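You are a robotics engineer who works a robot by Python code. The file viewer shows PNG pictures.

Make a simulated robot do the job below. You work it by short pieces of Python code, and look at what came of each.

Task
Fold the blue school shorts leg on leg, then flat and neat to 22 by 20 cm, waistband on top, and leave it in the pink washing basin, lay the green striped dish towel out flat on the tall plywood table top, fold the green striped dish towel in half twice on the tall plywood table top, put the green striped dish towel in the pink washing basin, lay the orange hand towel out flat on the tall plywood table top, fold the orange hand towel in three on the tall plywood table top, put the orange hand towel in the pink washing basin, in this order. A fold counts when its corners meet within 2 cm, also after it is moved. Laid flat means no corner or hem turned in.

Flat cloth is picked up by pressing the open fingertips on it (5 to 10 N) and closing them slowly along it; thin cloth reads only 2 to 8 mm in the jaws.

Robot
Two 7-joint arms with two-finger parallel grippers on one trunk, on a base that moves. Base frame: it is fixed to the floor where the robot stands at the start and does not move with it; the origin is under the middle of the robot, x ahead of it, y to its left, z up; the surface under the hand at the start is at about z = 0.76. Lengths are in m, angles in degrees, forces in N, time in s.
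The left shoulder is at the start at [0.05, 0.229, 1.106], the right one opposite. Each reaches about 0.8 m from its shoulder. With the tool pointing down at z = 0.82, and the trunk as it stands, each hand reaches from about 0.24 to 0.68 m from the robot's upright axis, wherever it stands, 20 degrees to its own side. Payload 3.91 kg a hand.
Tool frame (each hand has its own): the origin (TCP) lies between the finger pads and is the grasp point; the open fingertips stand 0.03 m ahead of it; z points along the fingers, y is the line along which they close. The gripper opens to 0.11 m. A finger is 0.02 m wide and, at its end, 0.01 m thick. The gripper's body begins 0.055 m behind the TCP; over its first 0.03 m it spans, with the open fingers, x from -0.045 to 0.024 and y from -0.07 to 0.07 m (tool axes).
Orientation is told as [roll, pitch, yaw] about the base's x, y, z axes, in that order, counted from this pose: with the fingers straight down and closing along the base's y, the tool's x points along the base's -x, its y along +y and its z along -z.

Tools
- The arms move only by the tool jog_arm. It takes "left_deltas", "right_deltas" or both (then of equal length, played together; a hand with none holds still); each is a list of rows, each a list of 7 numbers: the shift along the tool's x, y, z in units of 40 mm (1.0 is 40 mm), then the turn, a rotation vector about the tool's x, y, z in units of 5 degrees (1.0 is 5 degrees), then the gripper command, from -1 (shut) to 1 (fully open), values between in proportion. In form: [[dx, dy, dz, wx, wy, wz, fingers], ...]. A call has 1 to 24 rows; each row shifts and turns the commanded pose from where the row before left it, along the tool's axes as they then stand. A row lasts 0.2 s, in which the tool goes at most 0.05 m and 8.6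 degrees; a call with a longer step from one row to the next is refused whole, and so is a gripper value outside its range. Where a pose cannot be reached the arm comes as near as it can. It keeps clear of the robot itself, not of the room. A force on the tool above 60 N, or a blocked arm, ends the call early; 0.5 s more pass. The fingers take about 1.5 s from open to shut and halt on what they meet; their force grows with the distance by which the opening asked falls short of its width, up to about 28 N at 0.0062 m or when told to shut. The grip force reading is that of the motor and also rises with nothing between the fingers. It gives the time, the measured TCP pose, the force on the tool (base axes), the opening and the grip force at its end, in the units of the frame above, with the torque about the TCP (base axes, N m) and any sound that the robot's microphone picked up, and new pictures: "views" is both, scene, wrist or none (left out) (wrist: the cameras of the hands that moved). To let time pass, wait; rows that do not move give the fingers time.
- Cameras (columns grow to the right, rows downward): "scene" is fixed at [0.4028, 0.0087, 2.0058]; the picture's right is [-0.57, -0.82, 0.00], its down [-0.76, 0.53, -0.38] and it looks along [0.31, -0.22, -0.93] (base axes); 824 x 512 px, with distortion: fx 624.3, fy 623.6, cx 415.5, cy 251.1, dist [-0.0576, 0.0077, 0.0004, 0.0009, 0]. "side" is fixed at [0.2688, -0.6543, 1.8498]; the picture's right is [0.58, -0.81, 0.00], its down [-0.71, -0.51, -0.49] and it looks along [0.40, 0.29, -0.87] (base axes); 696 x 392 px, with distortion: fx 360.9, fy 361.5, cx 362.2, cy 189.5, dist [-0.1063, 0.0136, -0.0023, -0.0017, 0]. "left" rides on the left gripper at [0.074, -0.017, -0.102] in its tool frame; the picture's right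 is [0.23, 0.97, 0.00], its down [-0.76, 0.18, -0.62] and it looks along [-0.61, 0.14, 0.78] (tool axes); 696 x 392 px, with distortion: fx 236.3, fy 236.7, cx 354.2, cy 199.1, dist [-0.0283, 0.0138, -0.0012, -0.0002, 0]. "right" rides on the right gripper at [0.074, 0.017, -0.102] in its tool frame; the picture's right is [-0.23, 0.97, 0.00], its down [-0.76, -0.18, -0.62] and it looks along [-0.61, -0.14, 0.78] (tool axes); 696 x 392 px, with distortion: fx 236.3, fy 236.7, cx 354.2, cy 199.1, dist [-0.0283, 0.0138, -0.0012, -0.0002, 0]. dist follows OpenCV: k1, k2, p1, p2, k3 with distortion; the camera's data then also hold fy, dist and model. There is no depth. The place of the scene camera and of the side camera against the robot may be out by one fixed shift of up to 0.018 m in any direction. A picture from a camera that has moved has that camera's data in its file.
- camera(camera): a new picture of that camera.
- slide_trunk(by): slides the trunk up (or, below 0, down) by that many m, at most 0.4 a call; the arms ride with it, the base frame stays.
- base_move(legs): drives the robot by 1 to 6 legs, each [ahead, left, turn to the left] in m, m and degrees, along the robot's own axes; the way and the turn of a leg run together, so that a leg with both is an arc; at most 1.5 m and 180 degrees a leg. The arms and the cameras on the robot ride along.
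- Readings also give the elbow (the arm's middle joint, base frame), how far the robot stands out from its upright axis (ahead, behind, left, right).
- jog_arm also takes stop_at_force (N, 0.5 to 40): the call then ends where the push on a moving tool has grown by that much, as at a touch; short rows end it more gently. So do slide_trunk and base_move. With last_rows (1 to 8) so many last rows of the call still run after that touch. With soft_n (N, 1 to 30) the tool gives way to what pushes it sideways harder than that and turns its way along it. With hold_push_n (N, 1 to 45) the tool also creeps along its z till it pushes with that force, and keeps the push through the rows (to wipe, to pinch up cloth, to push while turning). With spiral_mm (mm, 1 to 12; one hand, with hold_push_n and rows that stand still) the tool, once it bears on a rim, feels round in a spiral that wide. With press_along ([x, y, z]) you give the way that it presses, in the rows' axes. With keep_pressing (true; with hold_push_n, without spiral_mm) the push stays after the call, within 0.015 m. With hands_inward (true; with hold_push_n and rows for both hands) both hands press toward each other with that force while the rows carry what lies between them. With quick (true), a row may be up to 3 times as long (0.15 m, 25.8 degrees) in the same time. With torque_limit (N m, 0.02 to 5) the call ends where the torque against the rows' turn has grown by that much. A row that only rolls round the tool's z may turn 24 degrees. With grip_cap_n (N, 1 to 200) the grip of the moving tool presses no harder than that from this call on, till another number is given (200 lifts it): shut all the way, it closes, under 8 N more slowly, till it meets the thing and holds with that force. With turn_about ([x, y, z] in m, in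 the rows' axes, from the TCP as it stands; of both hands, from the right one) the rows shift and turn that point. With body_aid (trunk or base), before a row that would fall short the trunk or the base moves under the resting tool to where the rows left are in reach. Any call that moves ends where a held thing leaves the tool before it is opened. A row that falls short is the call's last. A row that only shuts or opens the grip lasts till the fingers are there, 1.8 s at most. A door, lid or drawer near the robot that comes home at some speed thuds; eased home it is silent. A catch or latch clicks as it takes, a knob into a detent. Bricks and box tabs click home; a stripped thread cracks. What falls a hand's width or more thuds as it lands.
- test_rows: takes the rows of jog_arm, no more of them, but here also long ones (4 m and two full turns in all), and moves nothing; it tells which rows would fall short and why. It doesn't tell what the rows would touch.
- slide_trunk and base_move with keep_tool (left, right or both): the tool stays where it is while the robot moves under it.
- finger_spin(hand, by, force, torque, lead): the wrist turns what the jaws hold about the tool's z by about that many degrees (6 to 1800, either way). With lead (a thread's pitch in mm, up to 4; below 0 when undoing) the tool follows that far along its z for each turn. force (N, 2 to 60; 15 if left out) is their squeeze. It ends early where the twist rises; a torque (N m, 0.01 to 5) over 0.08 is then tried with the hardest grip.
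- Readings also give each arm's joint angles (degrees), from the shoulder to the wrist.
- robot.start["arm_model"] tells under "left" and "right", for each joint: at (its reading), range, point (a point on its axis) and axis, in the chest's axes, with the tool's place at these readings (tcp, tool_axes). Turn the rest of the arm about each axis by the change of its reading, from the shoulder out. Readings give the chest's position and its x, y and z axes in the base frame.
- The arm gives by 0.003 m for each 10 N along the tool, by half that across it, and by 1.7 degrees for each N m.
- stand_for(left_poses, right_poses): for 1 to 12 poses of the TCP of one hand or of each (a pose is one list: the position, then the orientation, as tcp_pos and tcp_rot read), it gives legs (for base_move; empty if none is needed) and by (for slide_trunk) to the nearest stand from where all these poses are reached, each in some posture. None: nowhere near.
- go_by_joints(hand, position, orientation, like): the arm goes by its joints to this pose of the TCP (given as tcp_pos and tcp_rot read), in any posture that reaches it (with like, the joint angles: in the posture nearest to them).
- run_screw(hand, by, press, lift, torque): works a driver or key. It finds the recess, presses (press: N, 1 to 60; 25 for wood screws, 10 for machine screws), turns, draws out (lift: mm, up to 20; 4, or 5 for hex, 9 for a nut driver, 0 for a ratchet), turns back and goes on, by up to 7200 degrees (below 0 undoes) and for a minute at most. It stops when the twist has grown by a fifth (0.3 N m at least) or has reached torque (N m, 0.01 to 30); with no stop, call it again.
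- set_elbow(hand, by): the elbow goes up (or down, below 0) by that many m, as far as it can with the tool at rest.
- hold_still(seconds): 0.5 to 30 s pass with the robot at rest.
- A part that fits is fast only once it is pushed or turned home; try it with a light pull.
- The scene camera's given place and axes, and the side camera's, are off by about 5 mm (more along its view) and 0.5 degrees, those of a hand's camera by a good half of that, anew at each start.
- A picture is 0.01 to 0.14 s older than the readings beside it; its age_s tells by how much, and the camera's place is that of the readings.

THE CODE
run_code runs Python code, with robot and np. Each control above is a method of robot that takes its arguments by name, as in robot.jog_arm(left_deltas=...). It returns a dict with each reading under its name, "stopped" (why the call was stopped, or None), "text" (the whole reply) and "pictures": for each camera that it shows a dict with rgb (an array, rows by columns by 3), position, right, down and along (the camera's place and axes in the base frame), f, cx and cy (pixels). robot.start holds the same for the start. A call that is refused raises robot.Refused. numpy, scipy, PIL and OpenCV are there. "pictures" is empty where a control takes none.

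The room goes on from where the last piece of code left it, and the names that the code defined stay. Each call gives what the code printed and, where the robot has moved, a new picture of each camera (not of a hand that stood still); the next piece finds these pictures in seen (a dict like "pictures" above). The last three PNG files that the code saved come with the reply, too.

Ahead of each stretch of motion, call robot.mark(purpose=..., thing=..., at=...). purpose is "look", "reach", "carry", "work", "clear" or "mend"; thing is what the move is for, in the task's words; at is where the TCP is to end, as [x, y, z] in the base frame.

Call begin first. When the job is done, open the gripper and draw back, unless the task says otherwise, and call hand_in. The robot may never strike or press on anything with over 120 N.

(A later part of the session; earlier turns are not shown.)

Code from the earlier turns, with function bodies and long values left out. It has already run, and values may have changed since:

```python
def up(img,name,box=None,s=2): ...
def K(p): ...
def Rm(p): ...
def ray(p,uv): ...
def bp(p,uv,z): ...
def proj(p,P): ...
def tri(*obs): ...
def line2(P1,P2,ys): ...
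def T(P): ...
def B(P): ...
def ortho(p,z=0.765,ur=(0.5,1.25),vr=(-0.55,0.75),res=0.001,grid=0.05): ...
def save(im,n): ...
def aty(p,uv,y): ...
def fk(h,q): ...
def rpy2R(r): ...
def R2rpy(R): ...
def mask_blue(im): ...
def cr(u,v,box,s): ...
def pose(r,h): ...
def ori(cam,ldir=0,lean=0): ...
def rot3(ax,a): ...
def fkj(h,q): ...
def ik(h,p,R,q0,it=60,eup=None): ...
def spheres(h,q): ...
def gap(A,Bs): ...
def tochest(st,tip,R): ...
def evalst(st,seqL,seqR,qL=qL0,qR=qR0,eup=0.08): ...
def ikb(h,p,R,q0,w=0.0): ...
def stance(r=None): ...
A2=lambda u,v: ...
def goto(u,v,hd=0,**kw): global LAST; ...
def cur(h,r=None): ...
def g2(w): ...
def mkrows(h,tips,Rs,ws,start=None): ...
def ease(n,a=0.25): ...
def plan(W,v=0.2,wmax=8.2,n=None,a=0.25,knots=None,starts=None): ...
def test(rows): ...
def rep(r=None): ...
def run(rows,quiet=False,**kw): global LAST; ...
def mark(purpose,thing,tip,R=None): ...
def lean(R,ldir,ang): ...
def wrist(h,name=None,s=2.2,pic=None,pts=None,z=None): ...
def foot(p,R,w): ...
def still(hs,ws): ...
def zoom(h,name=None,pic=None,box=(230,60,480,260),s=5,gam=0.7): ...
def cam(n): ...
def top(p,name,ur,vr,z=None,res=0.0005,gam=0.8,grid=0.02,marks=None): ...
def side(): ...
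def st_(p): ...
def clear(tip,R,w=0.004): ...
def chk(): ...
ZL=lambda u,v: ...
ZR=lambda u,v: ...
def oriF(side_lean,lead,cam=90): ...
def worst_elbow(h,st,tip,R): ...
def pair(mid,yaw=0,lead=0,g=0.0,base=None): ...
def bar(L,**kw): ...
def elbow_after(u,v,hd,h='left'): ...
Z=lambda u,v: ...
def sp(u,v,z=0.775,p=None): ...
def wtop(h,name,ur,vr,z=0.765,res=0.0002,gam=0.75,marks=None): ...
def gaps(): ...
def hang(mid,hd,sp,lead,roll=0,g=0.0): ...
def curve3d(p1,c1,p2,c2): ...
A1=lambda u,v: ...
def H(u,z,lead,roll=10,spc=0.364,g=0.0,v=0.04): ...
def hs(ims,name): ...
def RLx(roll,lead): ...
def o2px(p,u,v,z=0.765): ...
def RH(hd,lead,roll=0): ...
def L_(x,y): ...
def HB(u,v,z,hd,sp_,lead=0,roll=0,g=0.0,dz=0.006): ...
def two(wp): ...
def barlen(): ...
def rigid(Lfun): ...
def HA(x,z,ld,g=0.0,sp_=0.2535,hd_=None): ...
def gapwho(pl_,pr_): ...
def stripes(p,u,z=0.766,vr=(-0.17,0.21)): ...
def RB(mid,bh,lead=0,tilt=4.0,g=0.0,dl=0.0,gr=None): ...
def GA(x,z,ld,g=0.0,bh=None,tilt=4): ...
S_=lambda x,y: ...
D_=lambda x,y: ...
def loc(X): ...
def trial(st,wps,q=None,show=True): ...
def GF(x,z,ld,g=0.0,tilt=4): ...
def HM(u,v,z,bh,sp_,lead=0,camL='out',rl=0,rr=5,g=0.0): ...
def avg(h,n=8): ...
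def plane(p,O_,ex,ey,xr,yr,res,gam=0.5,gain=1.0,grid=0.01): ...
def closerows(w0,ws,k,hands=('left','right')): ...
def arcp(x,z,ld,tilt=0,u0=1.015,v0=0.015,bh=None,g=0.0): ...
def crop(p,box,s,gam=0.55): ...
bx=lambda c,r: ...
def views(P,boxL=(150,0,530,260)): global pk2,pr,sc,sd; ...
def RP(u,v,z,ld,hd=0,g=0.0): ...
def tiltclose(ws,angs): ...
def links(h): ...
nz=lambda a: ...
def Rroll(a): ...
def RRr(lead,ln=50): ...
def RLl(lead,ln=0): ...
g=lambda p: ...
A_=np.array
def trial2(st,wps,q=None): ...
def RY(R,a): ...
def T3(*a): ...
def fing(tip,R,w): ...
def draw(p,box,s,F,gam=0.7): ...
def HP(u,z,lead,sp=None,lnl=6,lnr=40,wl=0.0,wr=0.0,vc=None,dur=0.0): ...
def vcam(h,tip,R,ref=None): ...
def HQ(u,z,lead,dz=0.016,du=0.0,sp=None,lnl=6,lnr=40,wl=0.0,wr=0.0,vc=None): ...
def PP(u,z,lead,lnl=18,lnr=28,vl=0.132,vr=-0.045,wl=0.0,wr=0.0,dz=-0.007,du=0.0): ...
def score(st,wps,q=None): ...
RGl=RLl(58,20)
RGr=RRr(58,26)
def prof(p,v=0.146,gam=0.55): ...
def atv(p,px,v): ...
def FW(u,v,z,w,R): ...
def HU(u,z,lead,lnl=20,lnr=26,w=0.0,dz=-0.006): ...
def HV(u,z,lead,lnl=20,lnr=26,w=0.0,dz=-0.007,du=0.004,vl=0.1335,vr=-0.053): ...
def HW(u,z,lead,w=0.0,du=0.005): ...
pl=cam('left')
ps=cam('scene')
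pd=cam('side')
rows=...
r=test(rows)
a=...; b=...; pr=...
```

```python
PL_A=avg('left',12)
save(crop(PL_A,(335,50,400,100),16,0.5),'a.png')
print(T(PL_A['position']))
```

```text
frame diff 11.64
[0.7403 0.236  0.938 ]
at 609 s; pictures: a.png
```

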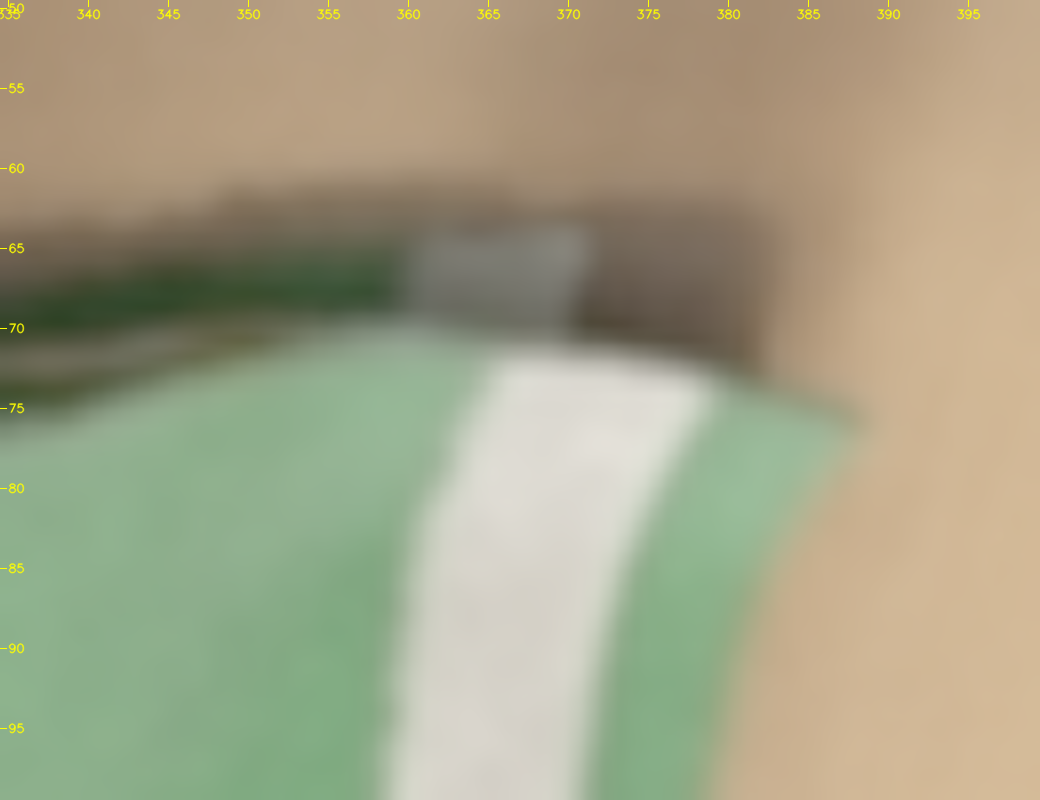

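```python
W={'left':[(A_([0.86,0.15,0.835]),RLl(8,14),0.07),(A_([0.895,0.165,0.81]),RLl(-12,16),0.075)],
   'right':[(A_([0.81,-0.03,0.84]),lean(lean(ori(135),-90,12),180,12),0.08),(A_([0.803,0.0,0.82]),lean(ori(180),-90,5),0.10)]}
rows=plan(W,v=0.12); gaps(); r=test(rows)
if 'every row' in r['text']:
    mark('look','green striped dish towel',W['left'][-1][0],W['left'][-1][1]); run(rows); PL_B=avg('left',12); PR_B=avg('right',3)
    px=np.array(proj(PL_B,B([0.875,0.147,0.769]))).ravel(); print(px,T(PL_B['position'])); x,y=int(px[0]),int(px[1]); save(crop(PL_B,(x-40,y-30,x+40,y+30),13,0.5),'a.png')
```

```text
gap min 0.088 ik err 0.0 end q [ 82.  16. -68.  39. -91. 100. 115.] [  97.   16.  -98.   81.  -80.   80. -117.]
13 rows: every row is in reach
left tip [0.8949 0.1648 0.81  ] z [-0.2  -0.27 -0.94] x [-0.06  0.96 -0.27] w 0.0748 gf 0.0 F [-0.5 -0.2 -0.4] q [82, 16, -71, 39, -89, 99, 115] elb [0.65 0.32 1.  ]
right tip [0.8029 0.0003 0.8204] z [-0.    0.09 -1.  ] x [-1. -0. -0.] w 0.1003 gf 0.0 F [ 0.6  0.2 -1.1] q [97, 16, -100, 81, -79, 79, -117] elb [ 0.65 -0.28  1.07]
stance [ 0.3011  0.02   -0.0371  1.0339] t 611.5 stopped None
["left joints allow a turn about the tool's z of: [280.0, -50.0]", "right joints allow a turn about the tool's z of: [310.0, -50.0]"]
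frame diff 2.1
frame diff 3.83
[339.2267 134.2798] [0.9006 0.2717 0.919 ]
at 612 s; pictures: scene, right, left, side, a.png
```

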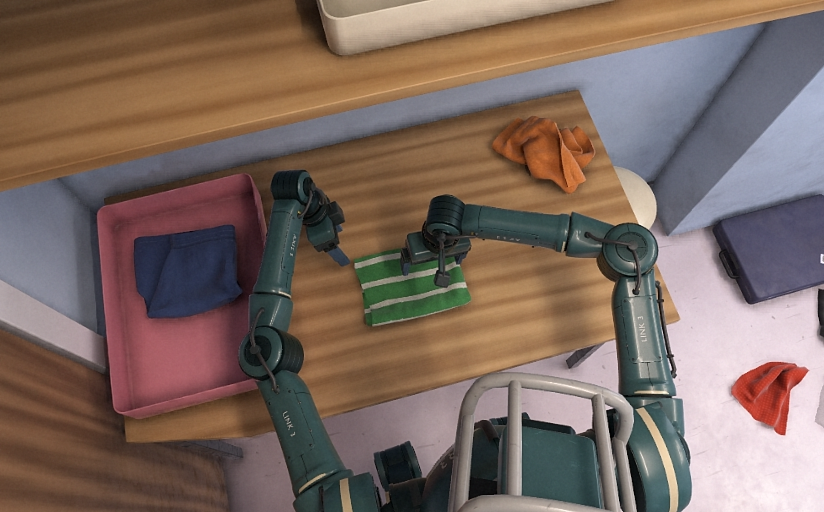

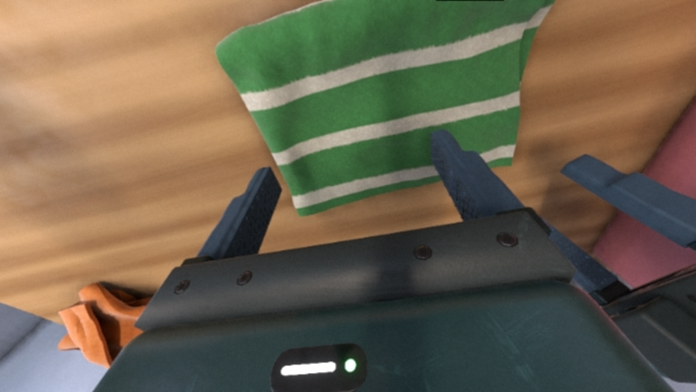

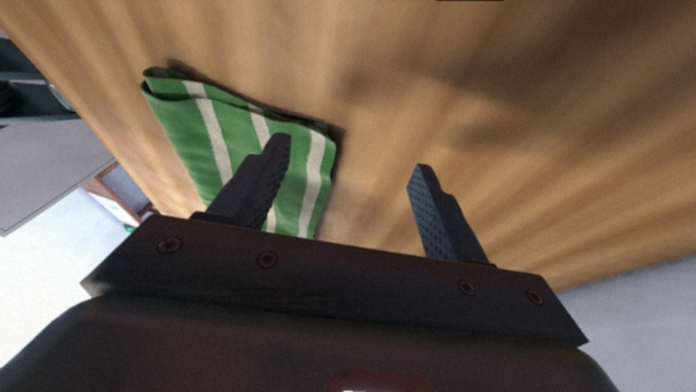

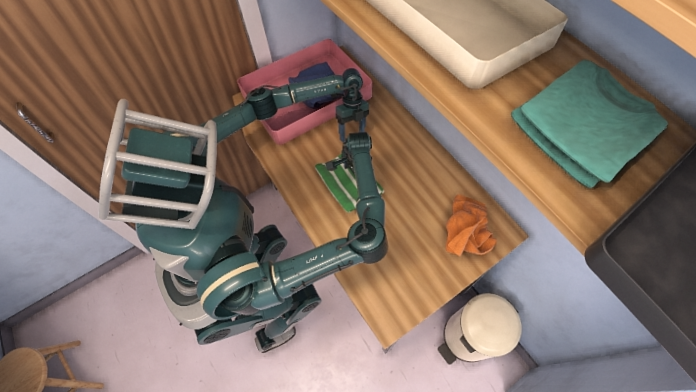

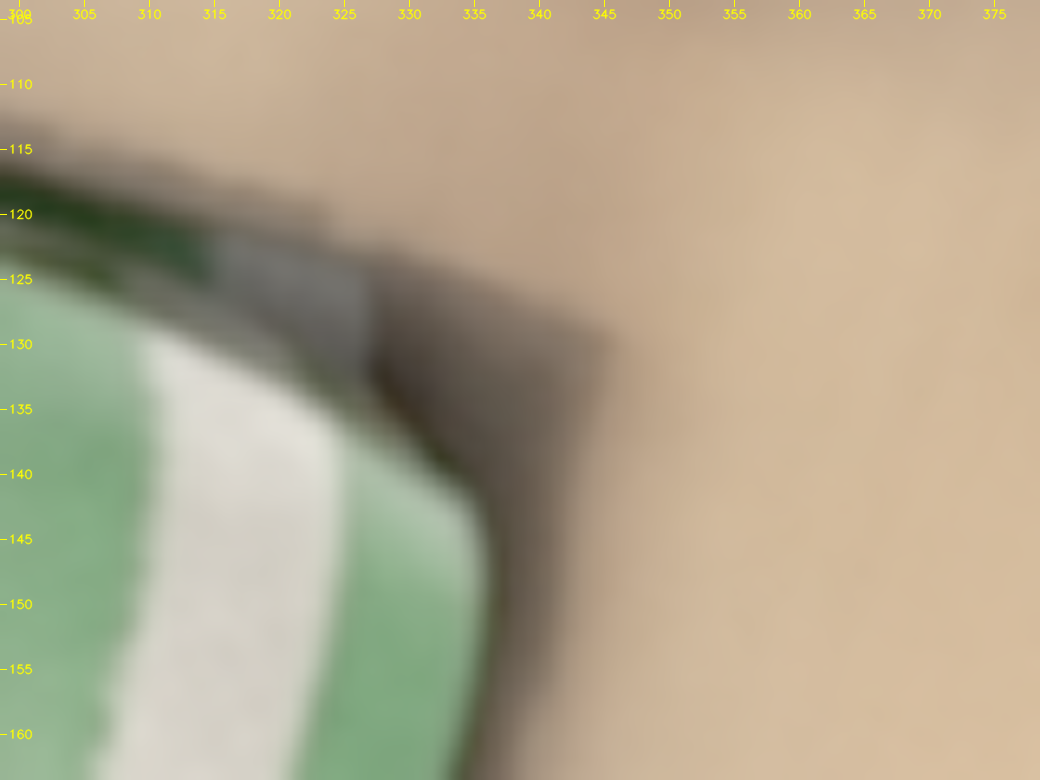

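```python
X1,e=tri((PL_A,(389,76)),(PL_B,(335.5,141))); X2,e2=tri((PL_A,(371.5,63.5)),(PL_B,(327.3,124)))
print(T(X1),e,T(X2),e2,(T(X1)-T(X2))*1000,np.linalg.norm(X1-X2))
X3,e=tri((PL_A,(379.5,73)),(PL_B,(325.3,136.5))); X4,e2=tri((PL_A,(360,64.5)),(PL_B,(315,121)))
print(T(X3),e,T(X4),e2)
a=top(avg('scene',4),None,(0.83,0.91),(0.10,0.18),res=0.00015,grid=0.01,z=0.766); b=top(PR_B,None,(0.83,0.91),(0.10,0.18),res=0.00015,grid=0.01,z=0.766); hs([a,b],'a.png')
```

```text
[0.8751 0.1493 0.7801] [0.0004, 0.0004] [0.8636 0.1527 0.7677] [0.001, 0.001] [11.4903 -3.3399 12.4309] 0.01725427416489476
[0.8663 0.1501 0.7787] [0.0014, 0.0014] [0.8533 0.1512 0.7671] [0.0012, 0.0012]
frame diff 1.62
at 612 s; pictures: a.png
```

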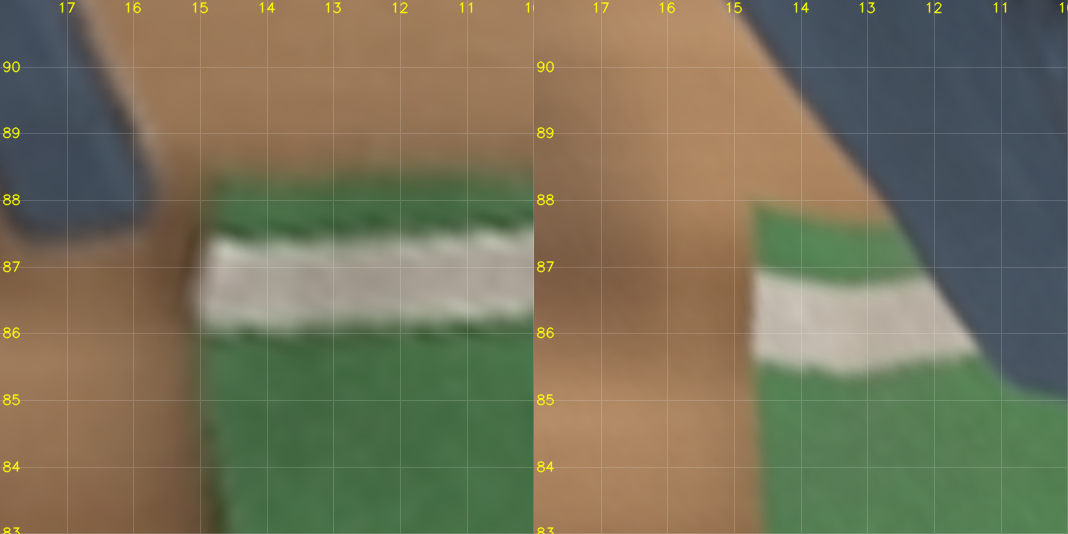

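```python
W={'left':[(A_([0.86,0.21,0.85]),RLl(0,15),0.07),(A_([0.80,0.235,0.87]),RLl(15,14),0.07)],
   'right':[(A_([0.801,0.033,0.80]),lean(ori(180),-90,1),0.10),(A_([0.80,0.0415,0.776]),ori(180),0.10)]}
rows=plan(W,v=0.12); gaps(); r=test(rows)
if 'every row' in r['text']:
    mark('reach','green striped dish towel',[0.80,0.0415,0.76],ori(180)); run(rows,quiet=True)
    rows=plan({'right':[(A_([0.80,0.0415,0.754]),ori(180),0.10)]},v=0.03,a=0); run(rows,stop_at_force=3)
    t,R=cur('right')
    N=24; s=ease(N,0.2); tips=[A_([0.80-0.105*x,0.0415,t[2]]) for x in s]; Rs=[ori(180-180*x) for x in s]
    rows={'right':mkrows('right',A_(tips),A_(Rs),[0.10]*N)}; print(np.abs(A_(rows['right'])[:,3:6]).max()*5); print(robot.test_rows(right_deltas=rows['right'])['text'])
```

```text
gap min 0.084 ik err 0.0 end q [ 75.  55. -63. 106. -96.  86. 137.] [  94.    5. -103.   72.  -82.   79. -114.]
7 rows: every row is in reach
left tip [0.7997 0.2352 0.8694] z [ 0.25 -0.25 -0.94] x [ 0.06  0.97 -0.24] w 0.0717 gf 0.2 F [-0.5  1.6 -0.6] q [76, 55, -64, 106, -96, 85, 137] elb [0.54 0.49 1.  ]
right tip [0.7992 0.0417 0.7594] z [-0.  0. -1.] x [-1. -0.  0.] w 0.1003 gf 0.1 F [-0.1  0.3  0.3] q [92, 5, -104, 72, -84, 78, -114] elb [ 0.66 -0.22  1.04]
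stance [ 0.301   0.0201 -0.0371  1.0339] t 614.9 stopped stopped in row 4 (right hand): the force on the tool changed by as much as was asked; the commanded pose now lies on the row's line, as far along as the tool got
["right joints allow a turn about the tool's z of: [290.0, -50.0]", "stopped in row 4 (right hand): the force on the tool changed by as much as was asked; the commanded pose now lies on the row's line, as far along as the tool got"]
8.766233766233796
every row is in reach
at 615 s; pictures: scene, right, left, side
```

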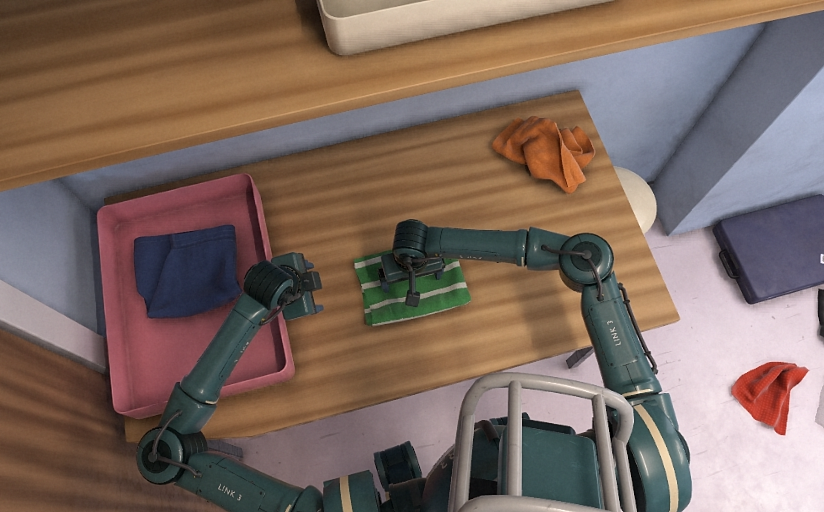

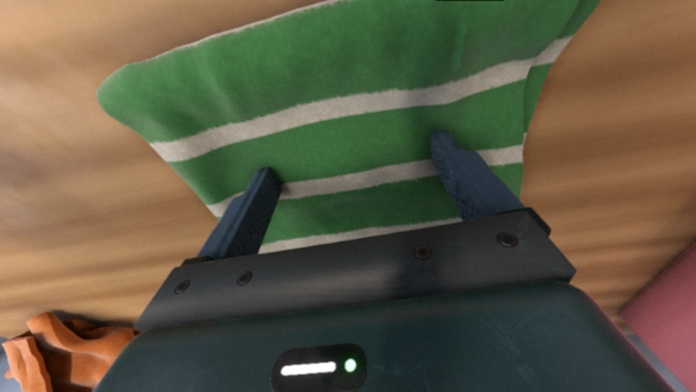

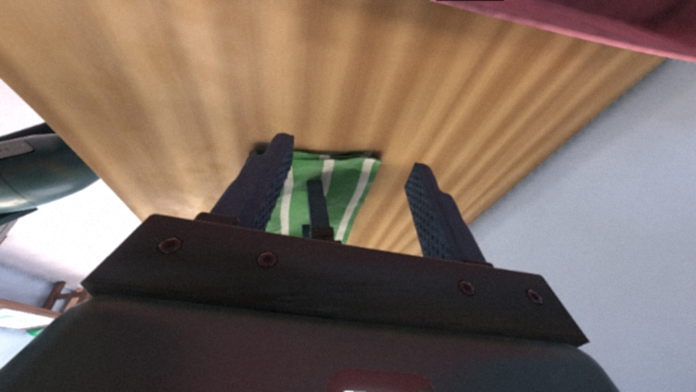

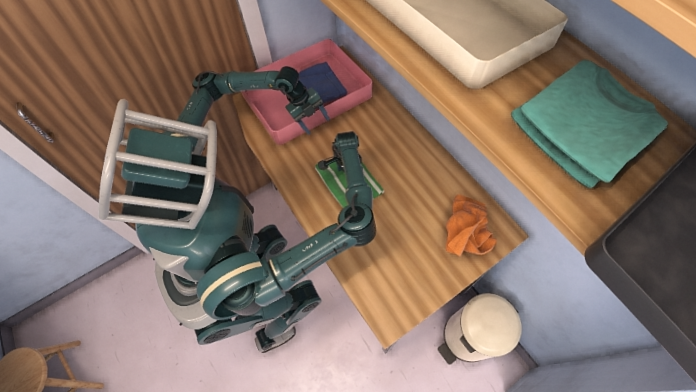

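```python
t,R=cur('right')
N=14; s=np.r_[0,0,0,ease(N,0.2)]; tips=[A_([0.80-0.055*x,0.0415,t[2]]) for x in s]; Rs=[ori(180-90*x) for x in s]
rows={'right':mkrows('right',A_(tips),A_(Rs),[0.10]*len(s))}; print(np.abs(A_(rows['right'])[:,3:6]).max()*5)
mark('work','green striped dish towel',tips[-1],Rs[-1]); r=run(rows,hold_push_n=6,keep_pressing=True)
top(cam('scene'),'a.png',(0.58,0.92),(-0.14,0.22),res=0.0005)
```

```text
7.482185273159152
left tip [0.7997 0.2352 0.8696] z [ 0.25 -0.25 -0.94] x [ 0.06  0.97 -0.24] w 0.0717 gf 0.0 F [-0.5  1.6 -0.7] q [76, 55, -64, 106, -96, 85, 137] elb [0.54 0.49 1.  ]
right tip [0.746  0.0415 0.7595] z [ 0.   -0.01 -1.  ] x [ 0.    1.   -0.01] w 0.1 gf 0.1 F [ 1.4 -0.8  5.8] q [95, 8, -106, 87, -84, 75, -13] elb [ 0.66 -0.24  1.06]
stance [ 0.3008  0.02   -0.0371  1.0339] t 618.7 stopped None
["right joints allow a turn about the tool's z of: [200.0, -160.0]"]
at 619 s; pictures: scene, right, side, a.png
```

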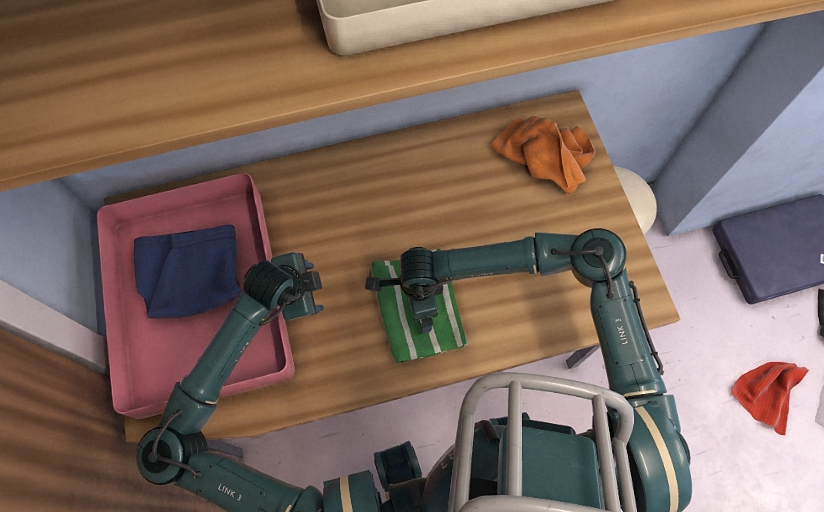

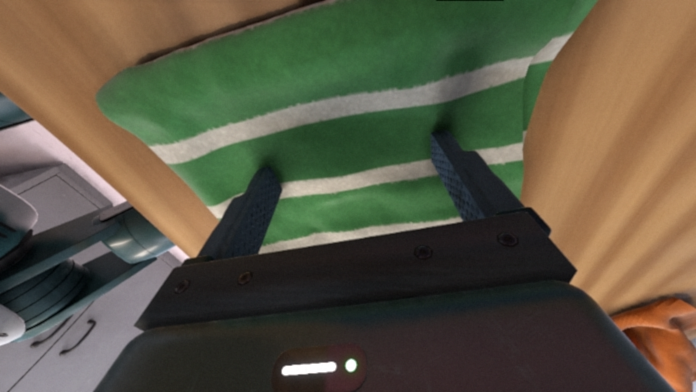

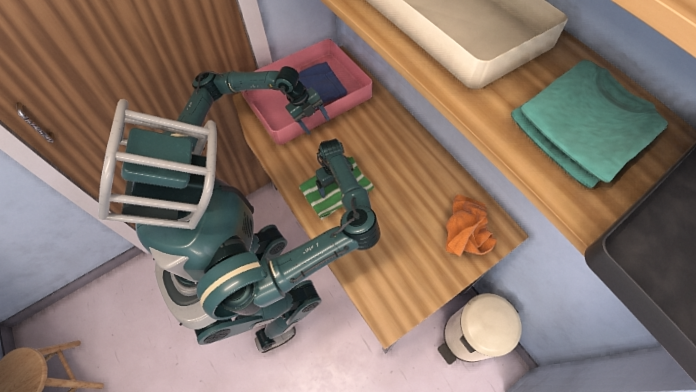

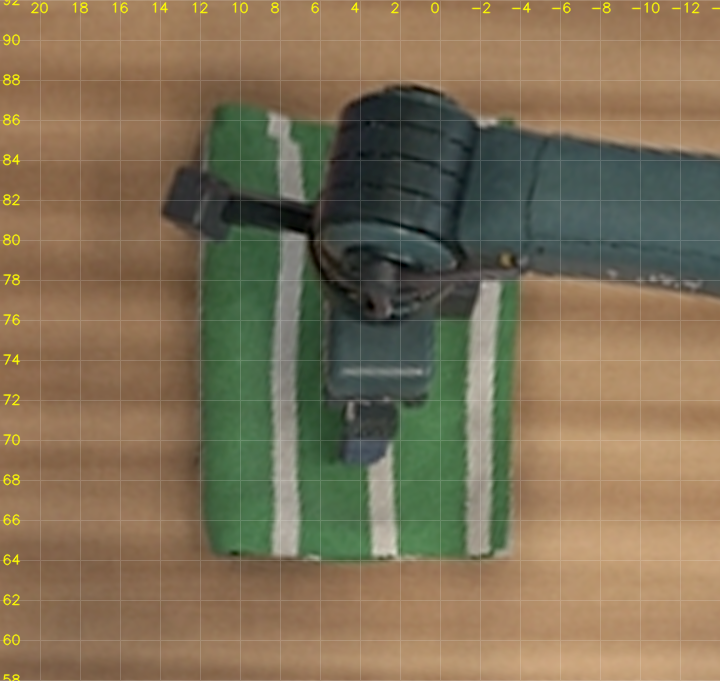

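```python
t,R=cur('right')
N=22; s=ease(N,0.2); sr=np.r_[ease(14,0.2),np.ones(N-14)]; tips=[A_([0.745-(0.745-0.623)*x**1.3,0.0415,t[2]]) for x in s]; Rs=[ori(90-90*x) for x in sr]
rows={'right':mkrows('right',A_(tips),A_(Rs),[0.10]*N)}; r=robot.test_rows(right_deltas=rows['right']); print(r['text'])
if 'every row' in r['text']:
    mark('work','green striped dish towel',tips[-1],Rs[-1]); r=run(rows,hold_push_n=6,keep_pressing=True)
    top(cam('scene'),'a.png',(0.50,0.84),(-0.14,0.22),res=0.0005)
```

```text
every row is in reach
left tip [0.7997 0.2352 0.8695] z [ 0.25 -0.25 -0.94] x [ 0.06  0.97 -0.24] w 0.0717 gf 0.1 F [-0.5  1.6 -0.6] q [76, 55, -64, 106, -96, 85, 137] elb [0.54 0.49 1.  ]
right tip [0.6242 0.0428 0.7602] z [ 0.01 -0.   -1.  ] x [ 1.   -0.01  0.01] w 0.1003 gf 0.1 F [2.7 0.5 5.6] q [99, 9, -108, 112, -88, 72, 101] elb [ 0.66 -0.24  1.07]
stance [ 0.301   0.02   -0.0371  1.0339] t 623.4 stopped None
["right joints allow a turn about the tool's z of: [70.0, -270.0]"]
at 624 s; pictures: scene, right, side, a.png
```

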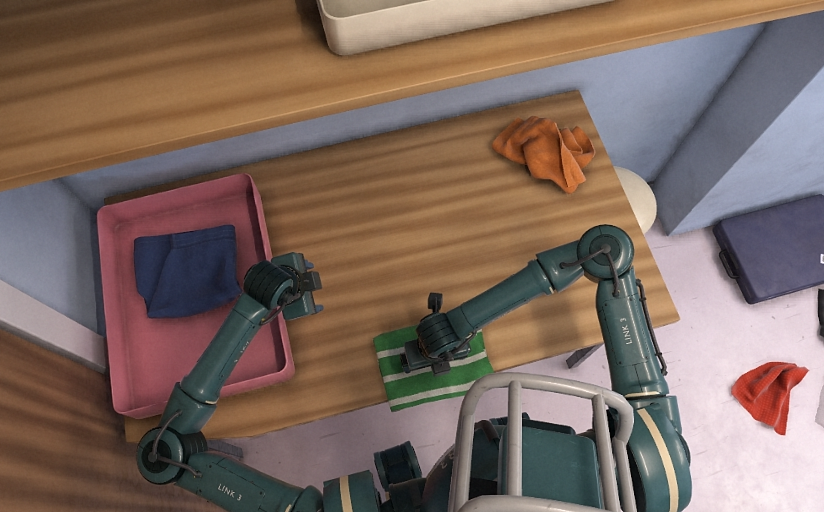

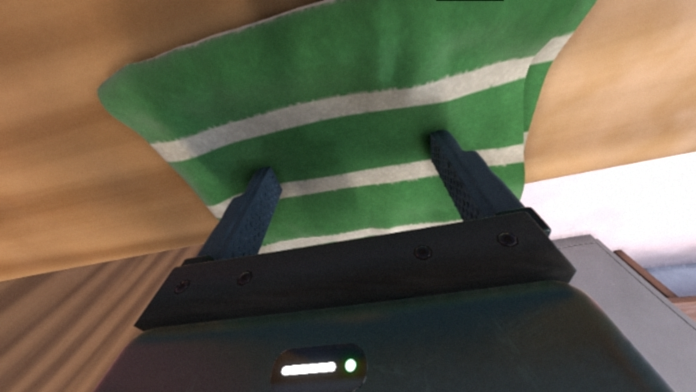

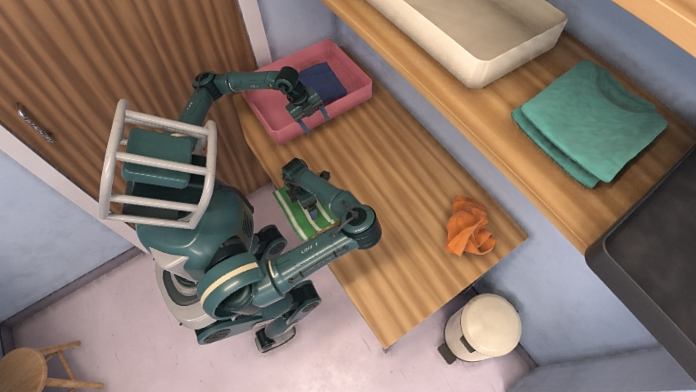

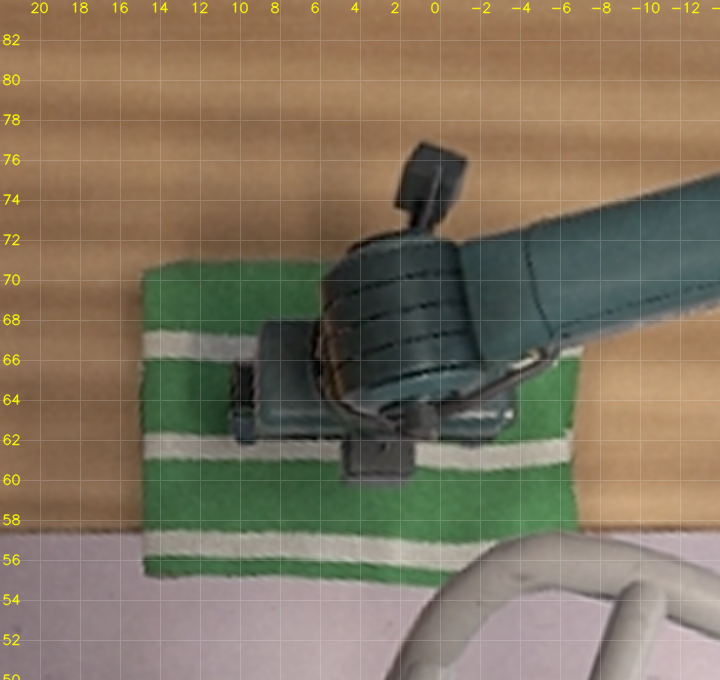

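```python
t,R=cur('right')
W={'right':[(t+[0,0,0.03],ori(0),0.10),(A_([0.68,0.0,0.84]),lean(lean(ori(35),-90,10),180,8),0.09),(A_([0.775,-0.05,0.865]),RRr(30,24),0.07)],
   'left':[(A_([0.80,0.235,0.87]),RLl(15,14),0.07),(A_([0.795,0.205,0.872]),RLl(20,16),0.07),(A_([0.775,0.14,0.872]),RLl(28,18),0.07)]}
rows=plan(W,v=0.15,a=0.2); gaps(); r=test(rows)
if 'every row' in r['text']:
    mark('reach','green striped dish towel',[0.57,-0.05,0.762],RGr); run(rows,quiet=True)
    goto(0.065,0.02,0); LAST=robot.slide_trunk(by=0.88-stance()[0][3],keep_tool='both'); rep()
    SC_B=sc=avg('scene',4); top(sc,'a.png',(0.52,0.76),(-0.12,0.20),res=0.0003)
```

```text
gap min 0.114 ik err 0.0 end q [  73.   50.  -66.  122. -112.   78.  155.] [ 106.   46. -108.  122. -109.   49.  -11.]
16 rows: every row is in reach
base [-0.236 -0.   ] 0.0 -> [0.0647 0.0201 0.1151 1.0326] None
left tip [0.5384 0.1408 0.8725] z [ 0.44 -0.31 -0.84] x [ 0.14  0.95 -0.27] w 0.0717 gf 0.0 F [-1.   1.9 -0.3] q [92, 43, -57, 112, -94, 94, 153] elb [0.35 0.45 0.9 ]
right tip [ 0.5377 -0.0494  0.8621] z [ 0.45  0.41 -0.79] x [-0.21  0.91  0.36] w 0.0687 gf 0.1 F [0.5 0.3 2.8] q [120, 45, -96, 114, -82, 62, -24] elb [ 0.32 -0.41  1.  ]
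stance [0.0641 0.0201 0.1151 0.8805] t 632.0 stopped None
frame diff 1.63
at 632 s; pictures: scene, right, left, side, a.png
```

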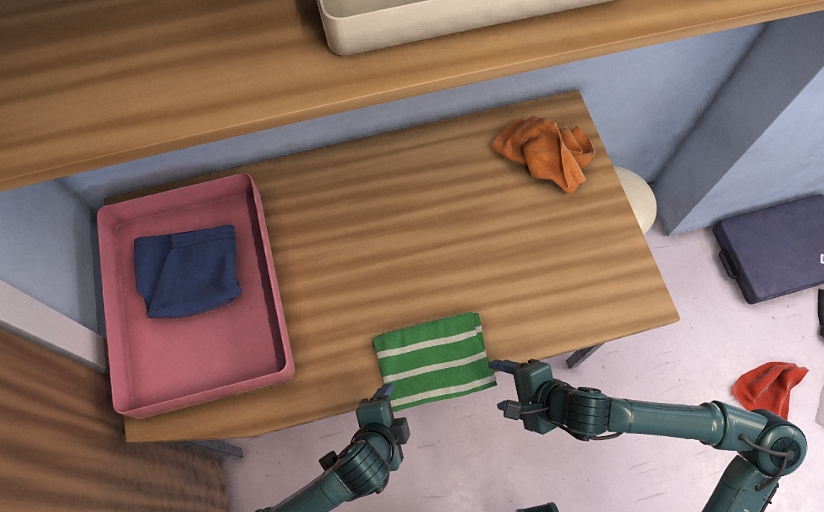

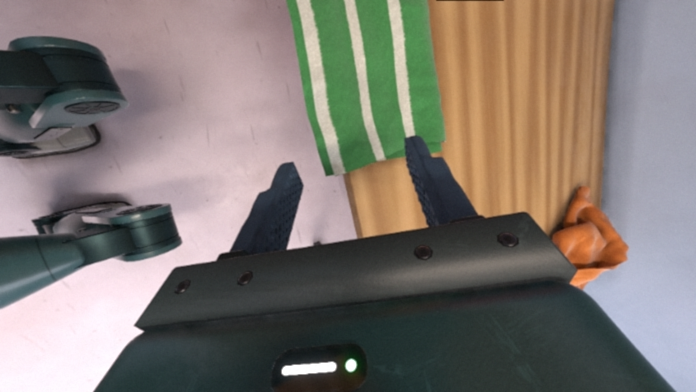

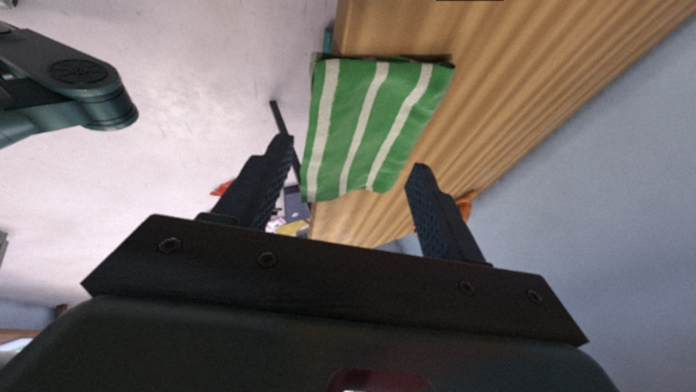

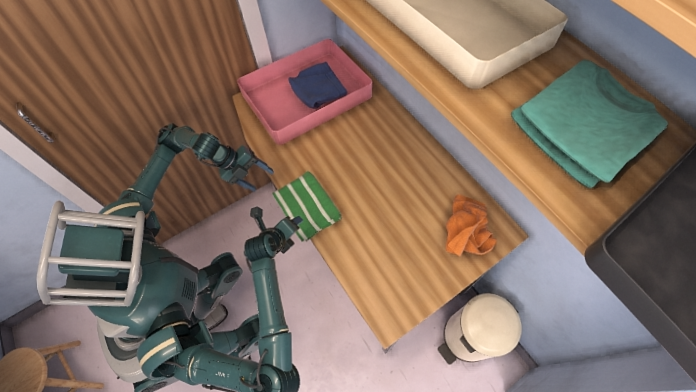

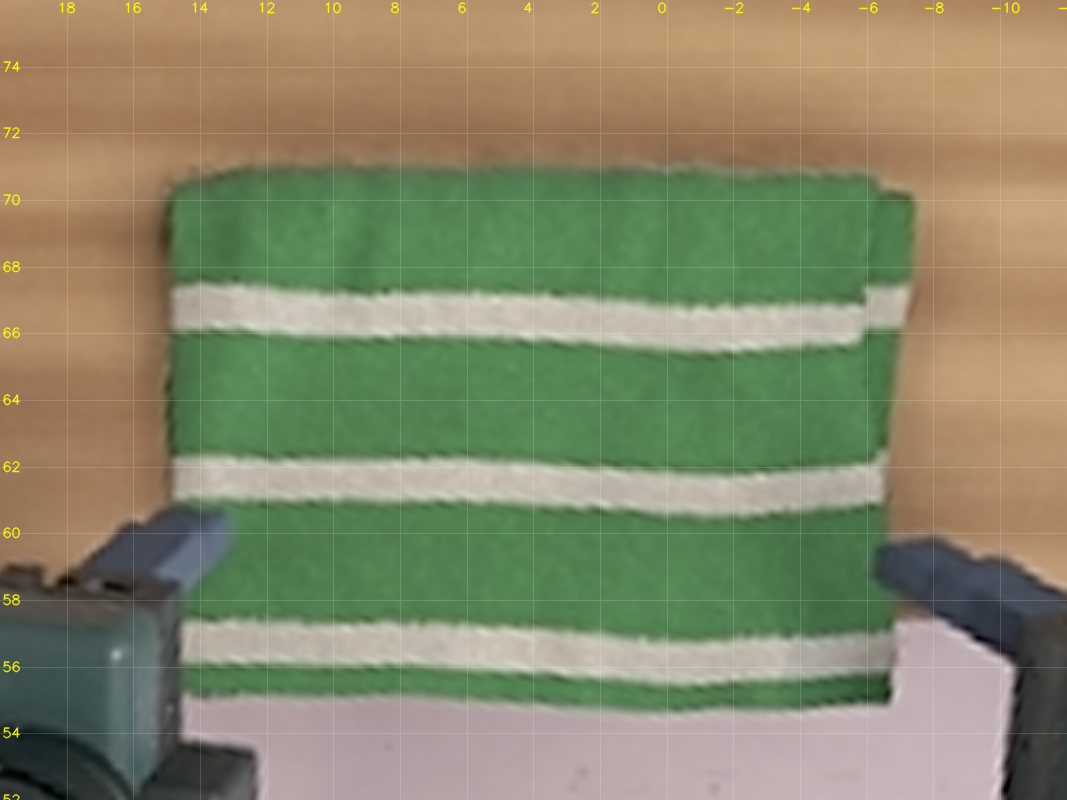

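```python
rows=plan({'left':[(A_([0.533,0.137,0.815]),RLl(46,19),0.068),(A_([0.543,0.135,0.762]),RGl,0.07)],'right':[(A_([0.535,-0.05,0.808]),RRr(46,25),0.068),(A_([0.546,-0.05,0.755]),RGr,0.07)]},v=0.12); gaps(); r=test(rows)
if 'every row' in r['text']:
    run(rows); PL_B=pk2=avg('left',8); PR_B=pr=avg('right',4)
    save(crop(pk2,(310,80,440,190),9,0.55),'a.png'); save(crop(pr,(300,100,430,210),9,0.7),'b.png')
```

```text
gap min 0.122 ik err 0.0 end q [  66.   55.  -66.  138. -147.   68.  162.] [  96.   52. -102.  135. -152.   54.    3.]
6 rows: every row is in reach
left tip [0.5429 0.1356 0.7612] z [ 0.8  -0.34 -0.5 ] x [ 0.29  0.94 -0.18] w 0.0687 gf 0.1 F [-1.5  2.7  0.4] q [66, 55, -66, 138, -147, 68, 162] elb [0.29 0.49 0.81]
right tip [ 0.5457 -0.0501  0.7533] z [ 0.76  0.43 -0.48] x [-0.37  0.9   0.23] w 0.0687 gf 0.1 F [ 0.1 -1.4  4.5] q [101, 51, -107, 135, -153, 53, 7] elb [ 0.32 -0.44  0.92]
stance [0.0638 0.02   0.1151 0.8794] t 633.7 stopped None
["left joints allow a turn about the tool's z of: [360.0, -60.0]", "right joints allow a turn about the tool's z of: [240.0, -210.0]"]
frame diff 3.12
frame diff 7.21
at 634 s; pictures: scene, right, left, side, a.png, b.png
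```

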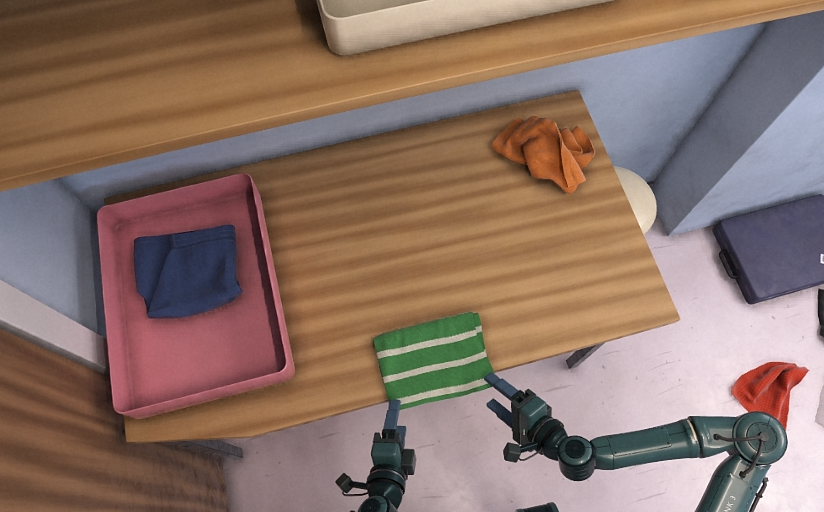

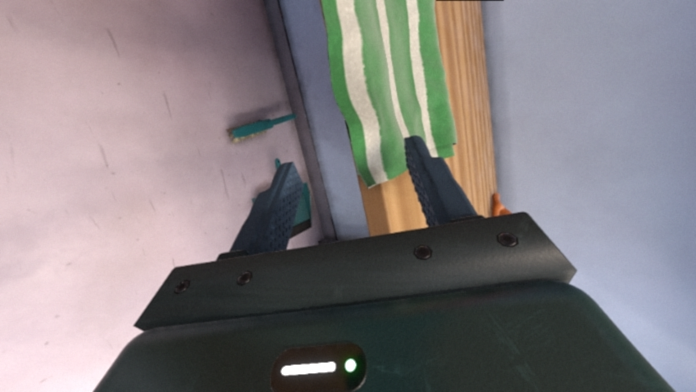

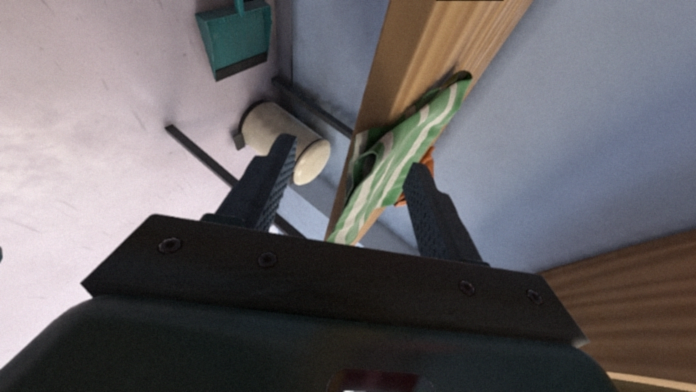

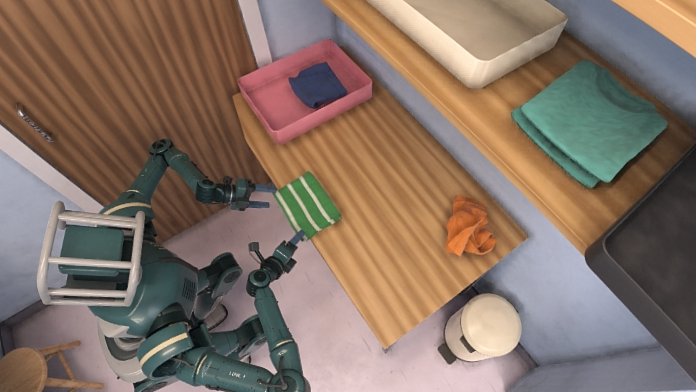

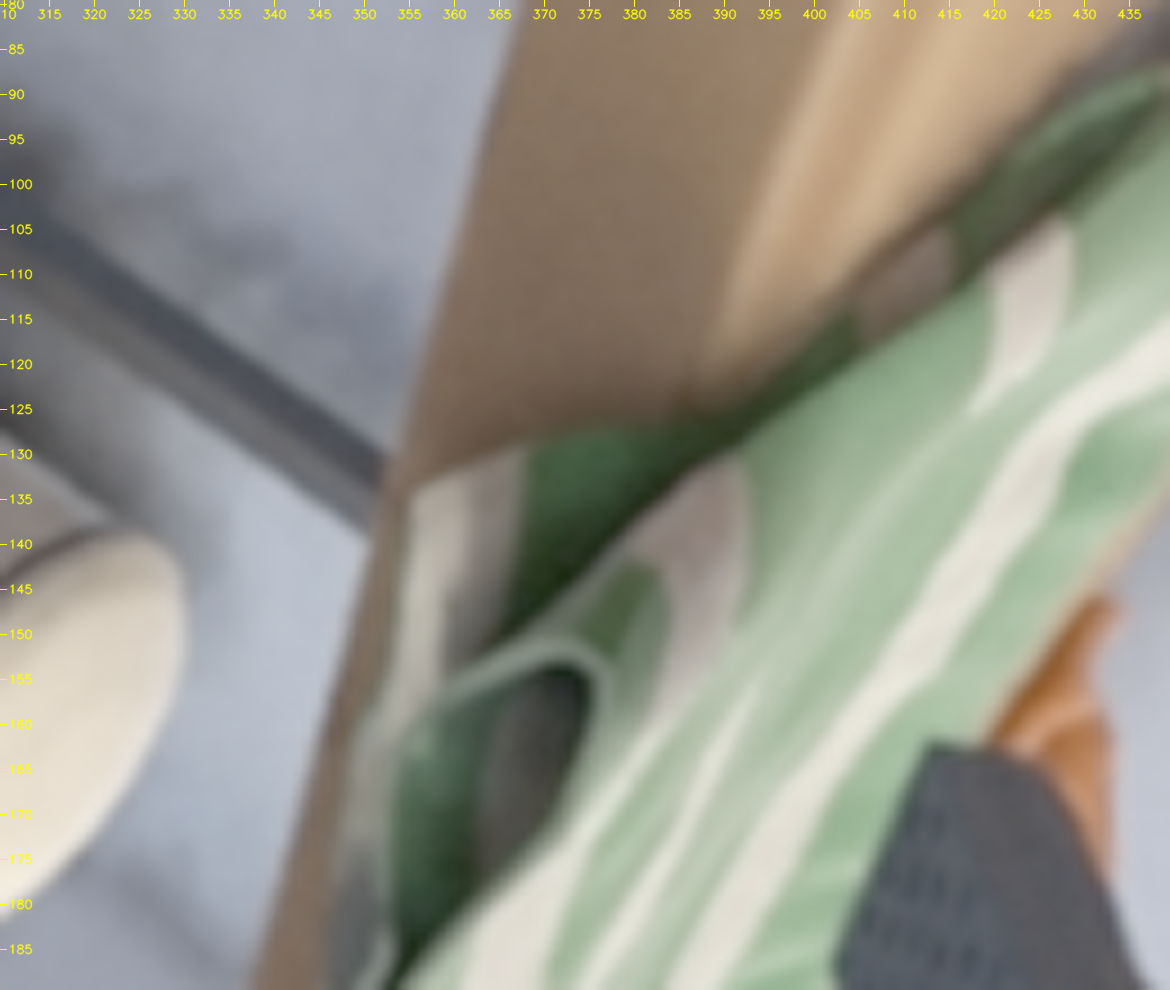

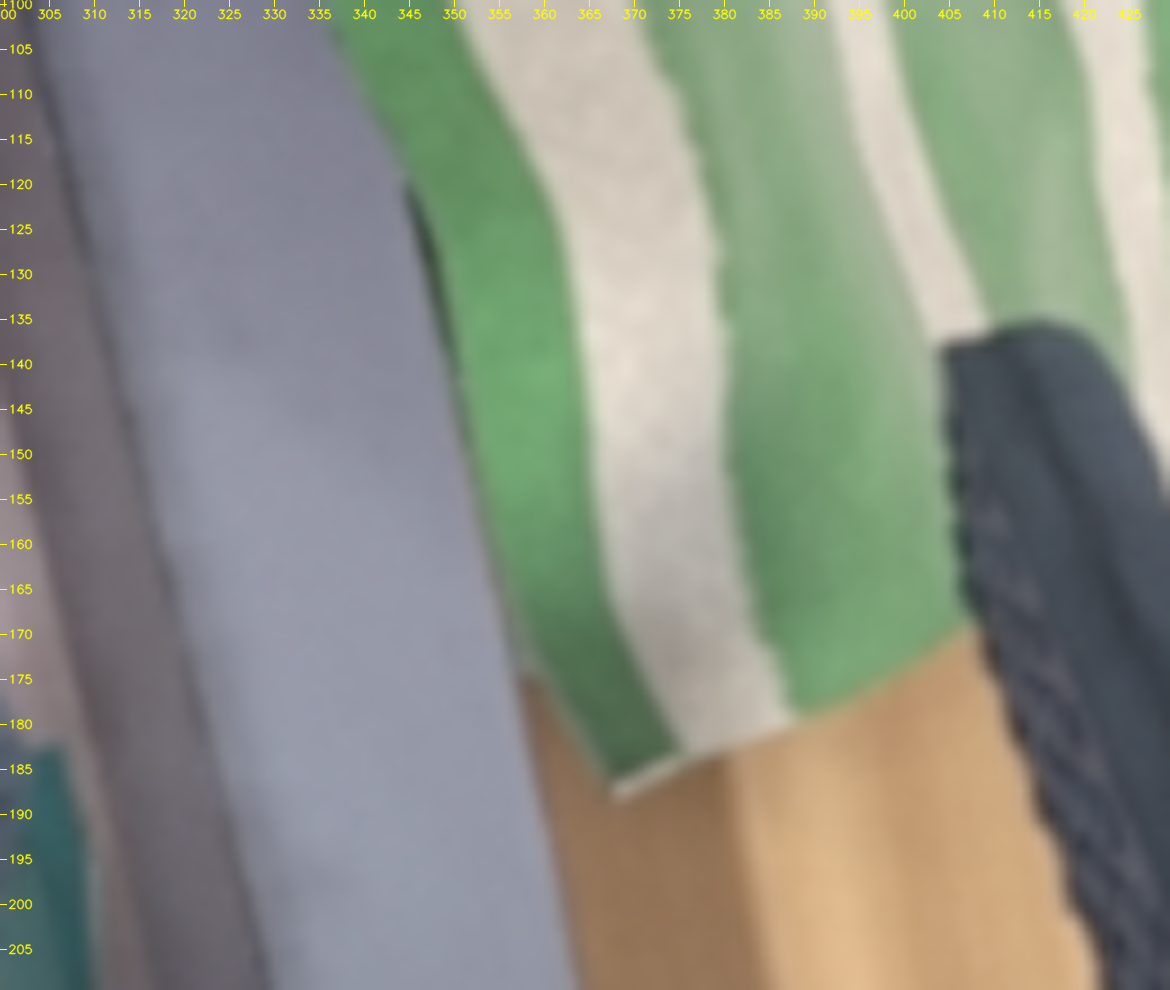

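```python
print('R apex',atv(PL_B,(355.5,133.5),0.149),'L apex',atv(PL_B,(372,151),0.147),'edge',atv(PL_B,(388,123),0.152),'edge low',atv(PL_B,(353,132),0.152))
print('L1',atv(PR_B,(368,187),-0.066),'R1?',atv(PR_B,(368,188.5),-0.070),'edge',atv(PR_B,(381,185),-0.085),atv(PR_B,(381,185),-0.075))
```

```text
R apex [0.5511 0.149  0.7534] L apex [0.5491 0.147  0.7682] edge [0.5725 0.152  0.7635] edge low [0.5479 0.152  0.753 ]
L1 [ 0.5422 -0.066   0.7643] R1? [ 0.5559 -0.07    0.754 ] edge [ 0.6358 -0.085   0.7131] [ 0.5882 -0.075   0.744 ]
at 634 s; pictures: none, as the robot has not moved
```

```python
WL=[FW(0.565,0.133,0.730,0.066,RGl),FW(0.5685,0.133,0.742,0.056,RGl),FW(0.567,0.133,0.754,0.044,RGl),FW(0.568,0.133,0.766,0.022,RGl)]
WR=[FW(0.568,-0.049,0.724,0.066,RGr),FW(0.571,-0.049,0.736,0.056,RGr),FW(0.571,-0.049,0.747,0.044,RGr),FW(0.5715,-0.049,0.759,0.022,RGr)]
rows=plan({'left':WL,'right':WR},v=0.035,a=0.15); r=test(rows)
if 'every row' in r['text']:
    run(rows,stop_at_force=7); pk2=avg('left',6); pr=avg('right',3)
    hs([crop(pk2,(310,90,430,200),6,0.55),crop(pr,(290,100,410,210),6,0.7)],'a.png')
```

```text
13 rows: every row is in reach
left tip [0.5742 0.133  0.7759] z [ 0.8  -0.34 -0.5 ] x [ 0.29  0.94 -0.18] w 0.0221 gf 0.1 F [-1.6  2.4  0.4] q [68, 52, -64, 131, -143, 67, 158] elb [0.31 0.48 0.81]
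right tip [ 0.5784 -0.0489  0.7691] z [ 0.76  0.44 -0.48] x [-0.37  0.9   0.23] w 0.0218 gf 0.1 F [-0.1 -1.5  4.1] q [104, 49, -107, 128, -146, 48, 3] elb [ 0.33 -0.43  0.93]
stance [0.0641 0.02   0.1151 0.8789] t 637.0 stopped None
["left joints allow a turn about the tool's z of: [360.0, -60.0]", "right joints allow a turn about the tool's z of: [240.0, -210.0]"]
frame diff 11.18
frame diff 15.29
at 637 s; pictures: scene, right, left, side, a.png
```

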